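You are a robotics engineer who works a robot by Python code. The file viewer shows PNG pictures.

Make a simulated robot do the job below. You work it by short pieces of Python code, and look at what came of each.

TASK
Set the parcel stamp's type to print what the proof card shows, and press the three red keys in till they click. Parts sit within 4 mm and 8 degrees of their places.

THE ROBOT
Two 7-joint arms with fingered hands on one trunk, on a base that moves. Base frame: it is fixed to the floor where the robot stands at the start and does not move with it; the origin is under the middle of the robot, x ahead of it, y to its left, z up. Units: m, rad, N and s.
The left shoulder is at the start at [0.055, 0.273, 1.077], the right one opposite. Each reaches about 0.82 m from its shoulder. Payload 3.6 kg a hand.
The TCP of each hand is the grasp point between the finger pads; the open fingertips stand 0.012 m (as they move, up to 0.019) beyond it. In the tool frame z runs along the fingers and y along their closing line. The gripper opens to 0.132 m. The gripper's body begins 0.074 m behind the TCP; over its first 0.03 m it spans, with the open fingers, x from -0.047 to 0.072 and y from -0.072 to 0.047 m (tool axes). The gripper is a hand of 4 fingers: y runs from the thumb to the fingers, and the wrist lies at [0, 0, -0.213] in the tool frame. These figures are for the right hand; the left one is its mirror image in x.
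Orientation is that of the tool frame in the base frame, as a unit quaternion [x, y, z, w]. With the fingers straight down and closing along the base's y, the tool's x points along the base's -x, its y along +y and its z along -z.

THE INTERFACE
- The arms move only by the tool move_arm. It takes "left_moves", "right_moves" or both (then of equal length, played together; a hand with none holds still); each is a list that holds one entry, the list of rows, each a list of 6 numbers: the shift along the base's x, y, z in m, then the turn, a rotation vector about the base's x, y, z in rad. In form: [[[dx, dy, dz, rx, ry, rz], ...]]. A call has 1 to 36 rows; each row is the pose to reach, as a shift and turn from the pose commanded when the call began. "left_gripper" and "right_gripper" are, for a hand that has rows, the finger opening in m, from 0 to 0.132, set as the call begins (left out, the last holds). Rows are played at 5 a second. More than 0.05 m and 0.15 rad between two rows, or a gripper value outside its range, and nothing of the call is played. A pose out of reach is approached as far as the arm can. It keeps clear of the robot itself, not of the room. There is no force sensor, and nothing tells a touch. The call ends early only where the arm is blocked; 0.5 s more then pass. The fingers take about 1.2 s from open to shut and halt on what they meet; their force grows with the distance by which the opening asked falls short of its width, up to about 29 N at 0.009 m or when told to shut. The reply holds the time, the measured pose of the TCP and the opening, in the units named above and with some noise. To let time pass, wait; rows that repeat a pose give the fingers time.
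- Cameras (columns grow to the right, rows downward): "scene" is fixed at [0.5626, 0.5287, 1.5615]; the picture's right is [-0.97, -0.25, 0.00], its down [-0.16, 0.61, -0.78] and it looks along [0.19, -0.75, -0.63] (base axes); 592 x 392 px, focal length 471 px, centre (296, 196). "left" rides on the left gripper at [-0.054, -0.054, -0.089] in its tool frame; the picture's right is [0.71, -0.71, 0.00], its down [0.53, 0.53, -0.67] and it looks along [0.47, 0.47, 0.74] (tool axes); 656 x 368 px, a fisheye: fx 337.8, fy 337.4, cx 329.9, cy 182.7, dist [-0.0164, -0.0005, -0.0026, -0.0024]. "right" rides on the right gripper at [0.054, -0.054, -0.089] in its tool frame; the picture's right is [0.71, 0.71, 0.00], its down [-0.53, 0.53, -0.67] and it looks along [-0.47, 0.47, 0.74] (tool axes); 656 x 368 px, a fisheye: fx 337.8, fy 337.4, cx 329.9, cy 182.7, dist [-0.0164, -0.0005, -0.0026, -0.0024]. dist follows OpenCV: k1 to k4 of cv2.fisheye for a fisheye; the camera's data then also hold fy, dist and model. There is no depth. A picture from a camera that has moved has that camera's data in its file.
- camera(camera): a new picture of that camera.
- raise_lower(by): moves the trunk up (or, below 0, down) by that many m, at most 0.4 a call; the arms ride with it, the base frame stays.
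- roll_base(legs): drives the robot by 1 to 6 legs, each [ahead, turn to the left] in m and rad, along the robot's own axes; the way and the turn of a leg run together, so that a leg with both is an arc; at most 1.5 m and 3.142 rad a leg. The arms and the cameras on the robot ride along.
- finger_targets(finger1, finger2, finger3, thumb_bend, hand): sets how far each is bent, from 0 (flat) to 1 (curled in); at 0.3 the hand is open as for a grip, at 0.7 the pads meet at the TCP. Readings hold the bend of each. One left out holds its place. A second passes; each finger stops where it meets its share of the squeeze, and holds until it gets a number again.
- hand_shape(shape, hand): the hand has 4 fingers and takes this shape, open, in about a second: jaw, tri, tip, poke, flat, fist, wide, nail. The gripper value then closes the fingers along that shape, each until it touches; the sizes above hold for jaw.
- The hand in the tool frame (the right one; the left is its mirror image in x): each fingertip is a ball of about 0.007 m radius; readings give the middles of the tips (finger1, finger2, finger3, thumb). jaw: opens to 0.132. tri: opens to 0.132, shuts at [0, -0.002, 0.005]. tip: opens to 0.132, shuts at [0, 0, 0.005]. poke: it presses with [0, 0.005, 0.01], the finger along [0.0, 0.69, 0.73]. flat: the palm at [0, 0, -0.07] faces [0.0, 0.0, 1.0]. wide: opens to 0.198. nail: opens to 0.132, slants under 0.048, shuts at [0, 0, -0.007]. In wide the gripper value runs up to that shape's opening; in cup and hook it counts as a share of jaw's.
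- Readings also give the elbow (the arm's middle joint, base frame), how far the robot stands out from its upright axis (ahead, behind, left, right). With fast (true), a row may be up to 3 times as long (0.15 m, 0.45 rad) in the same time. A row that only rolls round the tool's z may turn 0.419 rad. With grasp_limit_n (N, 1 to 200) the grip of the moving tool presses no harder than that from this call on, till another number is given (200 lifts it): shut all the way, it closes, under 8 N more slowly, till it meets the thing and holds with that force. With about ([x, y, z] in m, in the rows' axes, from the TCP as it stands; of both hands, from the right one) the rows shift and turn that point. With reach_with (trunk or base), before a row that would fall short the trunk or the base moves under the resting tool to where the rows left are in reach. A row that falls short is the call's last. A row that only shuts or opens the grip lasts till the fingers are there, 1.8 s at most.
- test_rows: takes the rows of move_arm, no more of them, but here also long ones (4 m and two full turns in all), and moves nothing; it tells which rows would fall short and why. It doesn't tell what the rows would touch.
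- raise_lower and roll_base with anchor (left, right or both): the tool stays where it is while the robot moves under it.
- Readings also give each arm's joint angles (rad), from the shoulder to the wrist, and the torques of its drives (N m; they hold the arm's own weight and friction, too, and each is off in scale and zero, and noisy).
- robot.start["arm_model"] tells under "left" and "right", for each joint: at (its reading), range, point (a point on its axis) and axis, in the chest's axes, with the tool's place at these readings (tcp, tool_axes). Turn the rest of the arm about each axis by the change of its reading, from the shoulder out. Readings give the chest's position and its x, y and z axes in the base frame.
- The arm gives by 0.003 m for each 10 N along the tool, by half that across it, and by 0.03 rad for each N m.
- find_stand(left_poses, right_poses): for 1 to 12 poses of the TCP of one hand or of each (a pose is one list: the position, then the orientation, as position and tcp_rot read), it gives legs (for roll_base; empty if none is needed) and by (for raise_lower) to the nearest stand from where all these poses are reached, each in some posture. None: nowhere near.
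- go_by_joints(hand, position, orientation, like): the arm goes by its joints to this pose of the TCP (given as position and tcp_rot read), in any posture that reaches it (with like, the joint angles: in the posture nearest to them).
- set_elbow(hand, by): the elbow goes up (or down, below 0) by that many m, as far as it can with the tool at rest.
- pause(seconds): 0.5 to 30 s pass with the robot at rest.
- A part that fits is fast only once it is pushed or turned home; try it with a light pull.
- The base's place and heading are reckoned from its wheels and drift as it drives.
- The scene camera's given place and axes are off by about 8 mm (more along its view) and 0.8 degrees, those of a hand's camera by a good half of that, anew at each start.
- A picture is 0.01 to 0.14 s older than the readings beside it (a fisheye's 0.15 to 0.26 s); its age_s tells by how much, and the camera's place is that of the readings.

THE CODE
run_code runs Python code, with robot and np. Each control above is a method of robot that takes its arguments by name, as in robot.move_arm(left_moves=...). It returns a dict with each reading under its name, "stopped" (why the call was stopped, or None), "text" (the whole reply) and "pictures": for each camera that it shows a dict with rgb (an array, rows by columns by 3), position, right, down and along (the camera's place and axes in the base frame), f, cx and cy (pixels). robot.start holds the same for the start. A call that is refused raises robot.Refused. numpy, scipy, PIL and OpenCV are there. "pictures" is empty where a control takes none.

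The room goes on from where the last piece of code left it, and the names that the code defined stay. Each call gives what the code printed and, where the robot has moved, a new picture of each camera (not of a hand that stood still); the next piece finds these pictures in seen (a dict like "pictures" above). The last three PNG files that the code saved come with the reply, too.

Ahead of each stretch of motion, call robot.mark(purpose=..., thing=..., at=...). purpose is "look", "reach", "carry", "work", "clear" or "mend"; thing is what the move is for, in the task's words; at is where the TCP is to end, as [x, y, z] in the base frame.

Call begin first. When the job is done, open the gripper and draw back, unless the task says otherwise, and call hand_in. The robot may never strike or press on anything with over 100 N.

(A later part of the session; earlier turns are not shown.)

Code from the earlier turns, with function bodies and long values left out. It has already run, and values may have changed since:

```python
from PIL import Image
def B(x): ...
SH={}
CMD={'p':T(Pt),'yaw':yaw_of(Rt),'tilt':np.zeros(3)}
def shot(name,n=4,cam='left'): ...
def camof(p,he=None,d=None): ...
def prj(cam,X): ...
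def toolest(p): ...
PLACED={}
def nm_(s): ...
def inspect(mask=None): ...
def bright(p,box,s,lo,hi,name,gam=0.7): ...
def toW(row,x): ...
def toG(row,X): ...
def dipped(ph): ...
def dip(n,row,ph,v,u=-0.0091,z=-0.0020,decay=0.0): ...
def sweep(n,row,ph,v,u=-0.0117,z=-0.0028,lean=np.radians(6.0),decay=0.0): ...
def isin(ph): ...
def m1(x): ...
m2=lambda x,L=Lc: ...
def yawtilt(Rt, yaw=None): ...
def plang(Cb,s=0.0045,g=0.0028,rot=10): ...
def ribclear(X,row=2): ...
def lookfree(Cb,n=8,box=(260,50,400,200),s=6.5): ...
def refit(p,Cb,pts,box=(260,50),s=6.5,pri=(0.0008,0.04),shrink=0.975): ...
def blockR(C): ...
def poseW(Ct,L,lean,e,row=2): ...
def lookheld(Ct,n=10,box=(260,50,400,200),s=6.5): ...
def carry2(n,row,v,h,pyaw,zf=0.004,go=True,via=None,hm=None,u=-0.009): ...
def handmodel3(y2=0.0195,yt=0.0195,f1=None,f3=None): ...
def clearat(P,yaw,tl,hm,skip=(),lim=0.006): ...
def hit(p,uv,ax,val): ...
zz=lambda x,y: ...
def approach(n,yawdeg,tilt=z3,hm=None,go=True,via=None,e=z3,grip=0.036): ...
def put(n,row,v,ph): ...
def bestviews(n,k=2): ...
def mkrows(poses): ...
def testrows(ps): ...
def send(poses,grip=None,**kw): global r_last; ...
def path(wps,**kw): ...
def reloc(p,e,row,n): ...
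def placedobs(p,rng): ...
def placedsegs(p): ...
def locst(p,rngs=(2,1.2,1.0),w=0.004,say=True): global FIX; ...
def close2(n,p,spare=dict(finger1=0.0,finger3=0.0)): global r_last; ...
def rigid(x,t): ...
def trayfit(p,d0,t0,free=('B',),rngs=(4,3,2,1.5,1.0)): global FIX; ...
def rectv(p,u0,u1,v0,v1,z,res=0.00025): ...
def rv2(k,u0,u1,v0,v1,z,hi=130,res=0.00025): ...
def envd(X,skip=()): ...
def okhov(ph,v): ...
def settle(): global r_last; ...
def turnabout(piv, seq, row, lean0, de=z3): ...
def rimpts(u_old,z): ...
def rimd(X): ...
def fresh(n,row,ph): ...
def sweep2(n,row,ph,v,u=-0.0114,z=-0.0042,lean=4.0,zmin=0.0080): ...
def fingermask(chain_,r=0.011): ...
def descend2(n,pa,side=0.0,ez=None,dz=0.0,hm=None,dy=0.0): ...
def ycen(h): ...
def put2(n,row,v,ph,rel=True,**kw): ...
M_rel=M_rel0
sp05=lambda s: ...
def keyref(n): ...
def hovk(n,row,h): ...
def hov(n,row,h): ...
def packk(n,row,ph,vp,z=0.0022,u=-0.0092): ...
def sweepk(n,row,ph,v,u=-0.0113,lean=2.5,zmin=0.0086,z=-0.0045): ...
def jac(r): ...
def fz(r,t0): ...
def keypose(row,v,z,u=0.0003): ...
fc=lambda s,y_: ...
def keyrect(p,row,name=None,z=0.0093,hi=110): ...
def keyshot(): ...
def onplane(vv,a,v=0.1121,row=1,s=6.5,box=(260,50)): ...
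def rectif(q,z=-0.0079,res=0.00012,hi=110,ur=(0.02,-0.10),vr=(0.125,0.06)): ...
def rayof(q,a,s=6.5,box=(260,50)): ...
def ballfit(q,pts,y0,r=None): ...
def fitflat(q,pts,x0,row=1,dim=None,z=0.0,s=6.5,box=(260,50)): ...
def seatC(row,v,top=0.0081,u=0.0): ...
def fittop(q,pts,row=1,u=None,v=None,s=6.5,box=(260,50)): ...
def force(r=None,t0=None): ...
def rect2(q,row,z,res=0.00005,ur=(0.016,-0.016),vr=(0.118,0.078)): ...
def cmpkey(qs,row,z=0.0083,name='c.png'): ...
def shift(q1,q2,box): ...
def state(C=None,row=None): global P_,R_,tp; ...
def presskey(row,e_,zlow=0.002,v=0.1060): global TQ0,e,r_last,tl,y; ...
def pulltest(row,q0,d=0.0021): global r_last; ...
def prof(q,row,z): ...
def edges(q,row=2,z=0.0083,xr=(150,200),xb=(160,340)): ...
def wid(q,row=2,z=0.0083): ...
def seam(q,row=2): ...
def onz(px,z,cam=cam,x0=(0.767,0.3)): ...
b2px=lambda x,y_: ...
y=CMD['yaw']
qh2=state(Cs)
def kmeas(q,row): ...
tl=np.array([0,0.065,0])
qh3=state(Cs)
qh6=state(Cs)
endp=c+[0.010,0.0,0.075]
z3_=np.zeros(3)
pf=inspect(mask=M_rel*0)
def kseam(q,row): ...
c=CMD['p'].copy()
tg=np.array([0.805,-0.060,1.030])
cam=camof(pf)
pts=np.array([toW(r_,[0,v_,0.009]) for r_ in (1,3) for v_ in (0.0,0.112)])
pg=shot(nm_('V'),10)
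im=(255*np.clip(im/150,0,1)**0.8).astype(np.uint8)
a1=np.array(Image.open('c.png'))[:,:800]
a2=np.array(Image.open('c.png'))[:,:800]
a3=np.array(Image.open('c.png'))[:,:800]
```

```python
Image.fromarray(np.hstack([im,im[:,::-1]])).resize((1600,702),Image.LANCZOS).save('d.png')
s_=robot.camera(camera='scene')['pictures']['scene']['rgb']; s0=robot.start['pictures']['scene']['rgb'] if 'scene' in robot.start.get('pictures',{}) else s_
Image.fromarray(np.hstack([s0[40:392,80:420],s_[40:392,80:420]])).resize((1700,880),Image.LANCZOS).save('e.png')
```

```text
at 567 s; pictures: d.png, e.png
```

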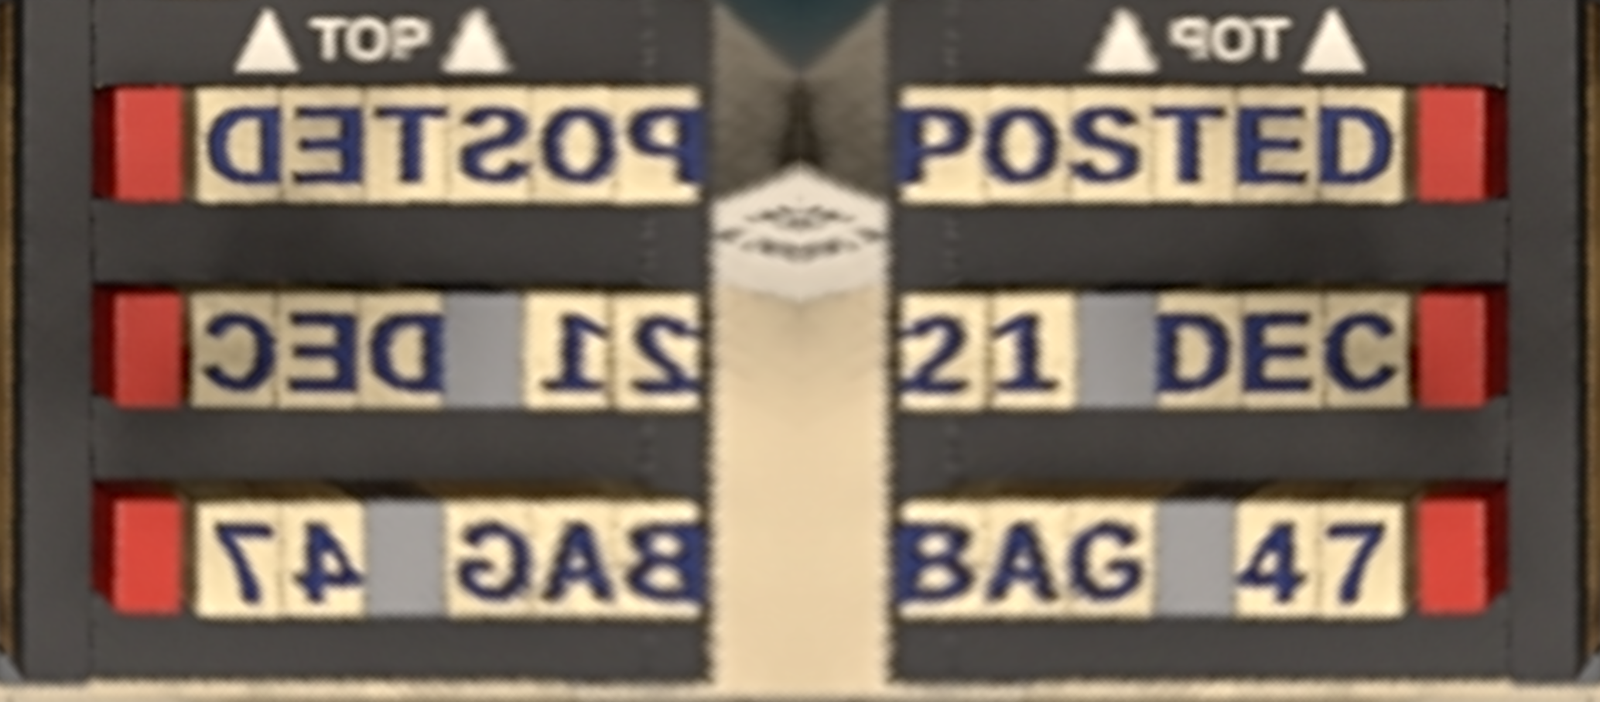

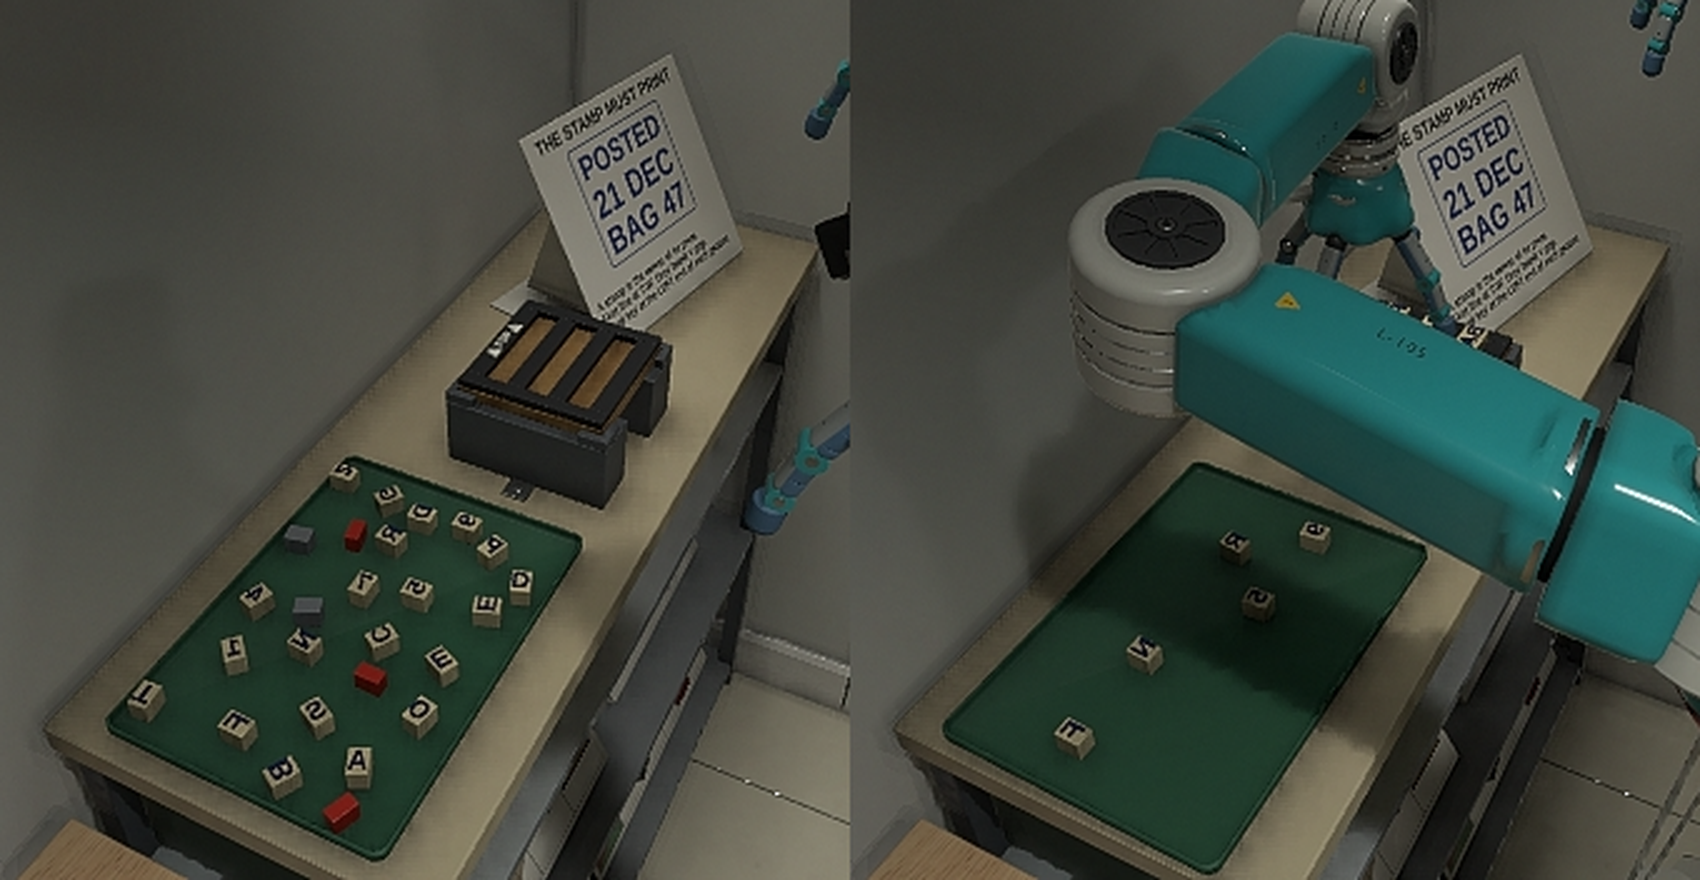

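Request:
hand_in()

```text
Handed in.
```

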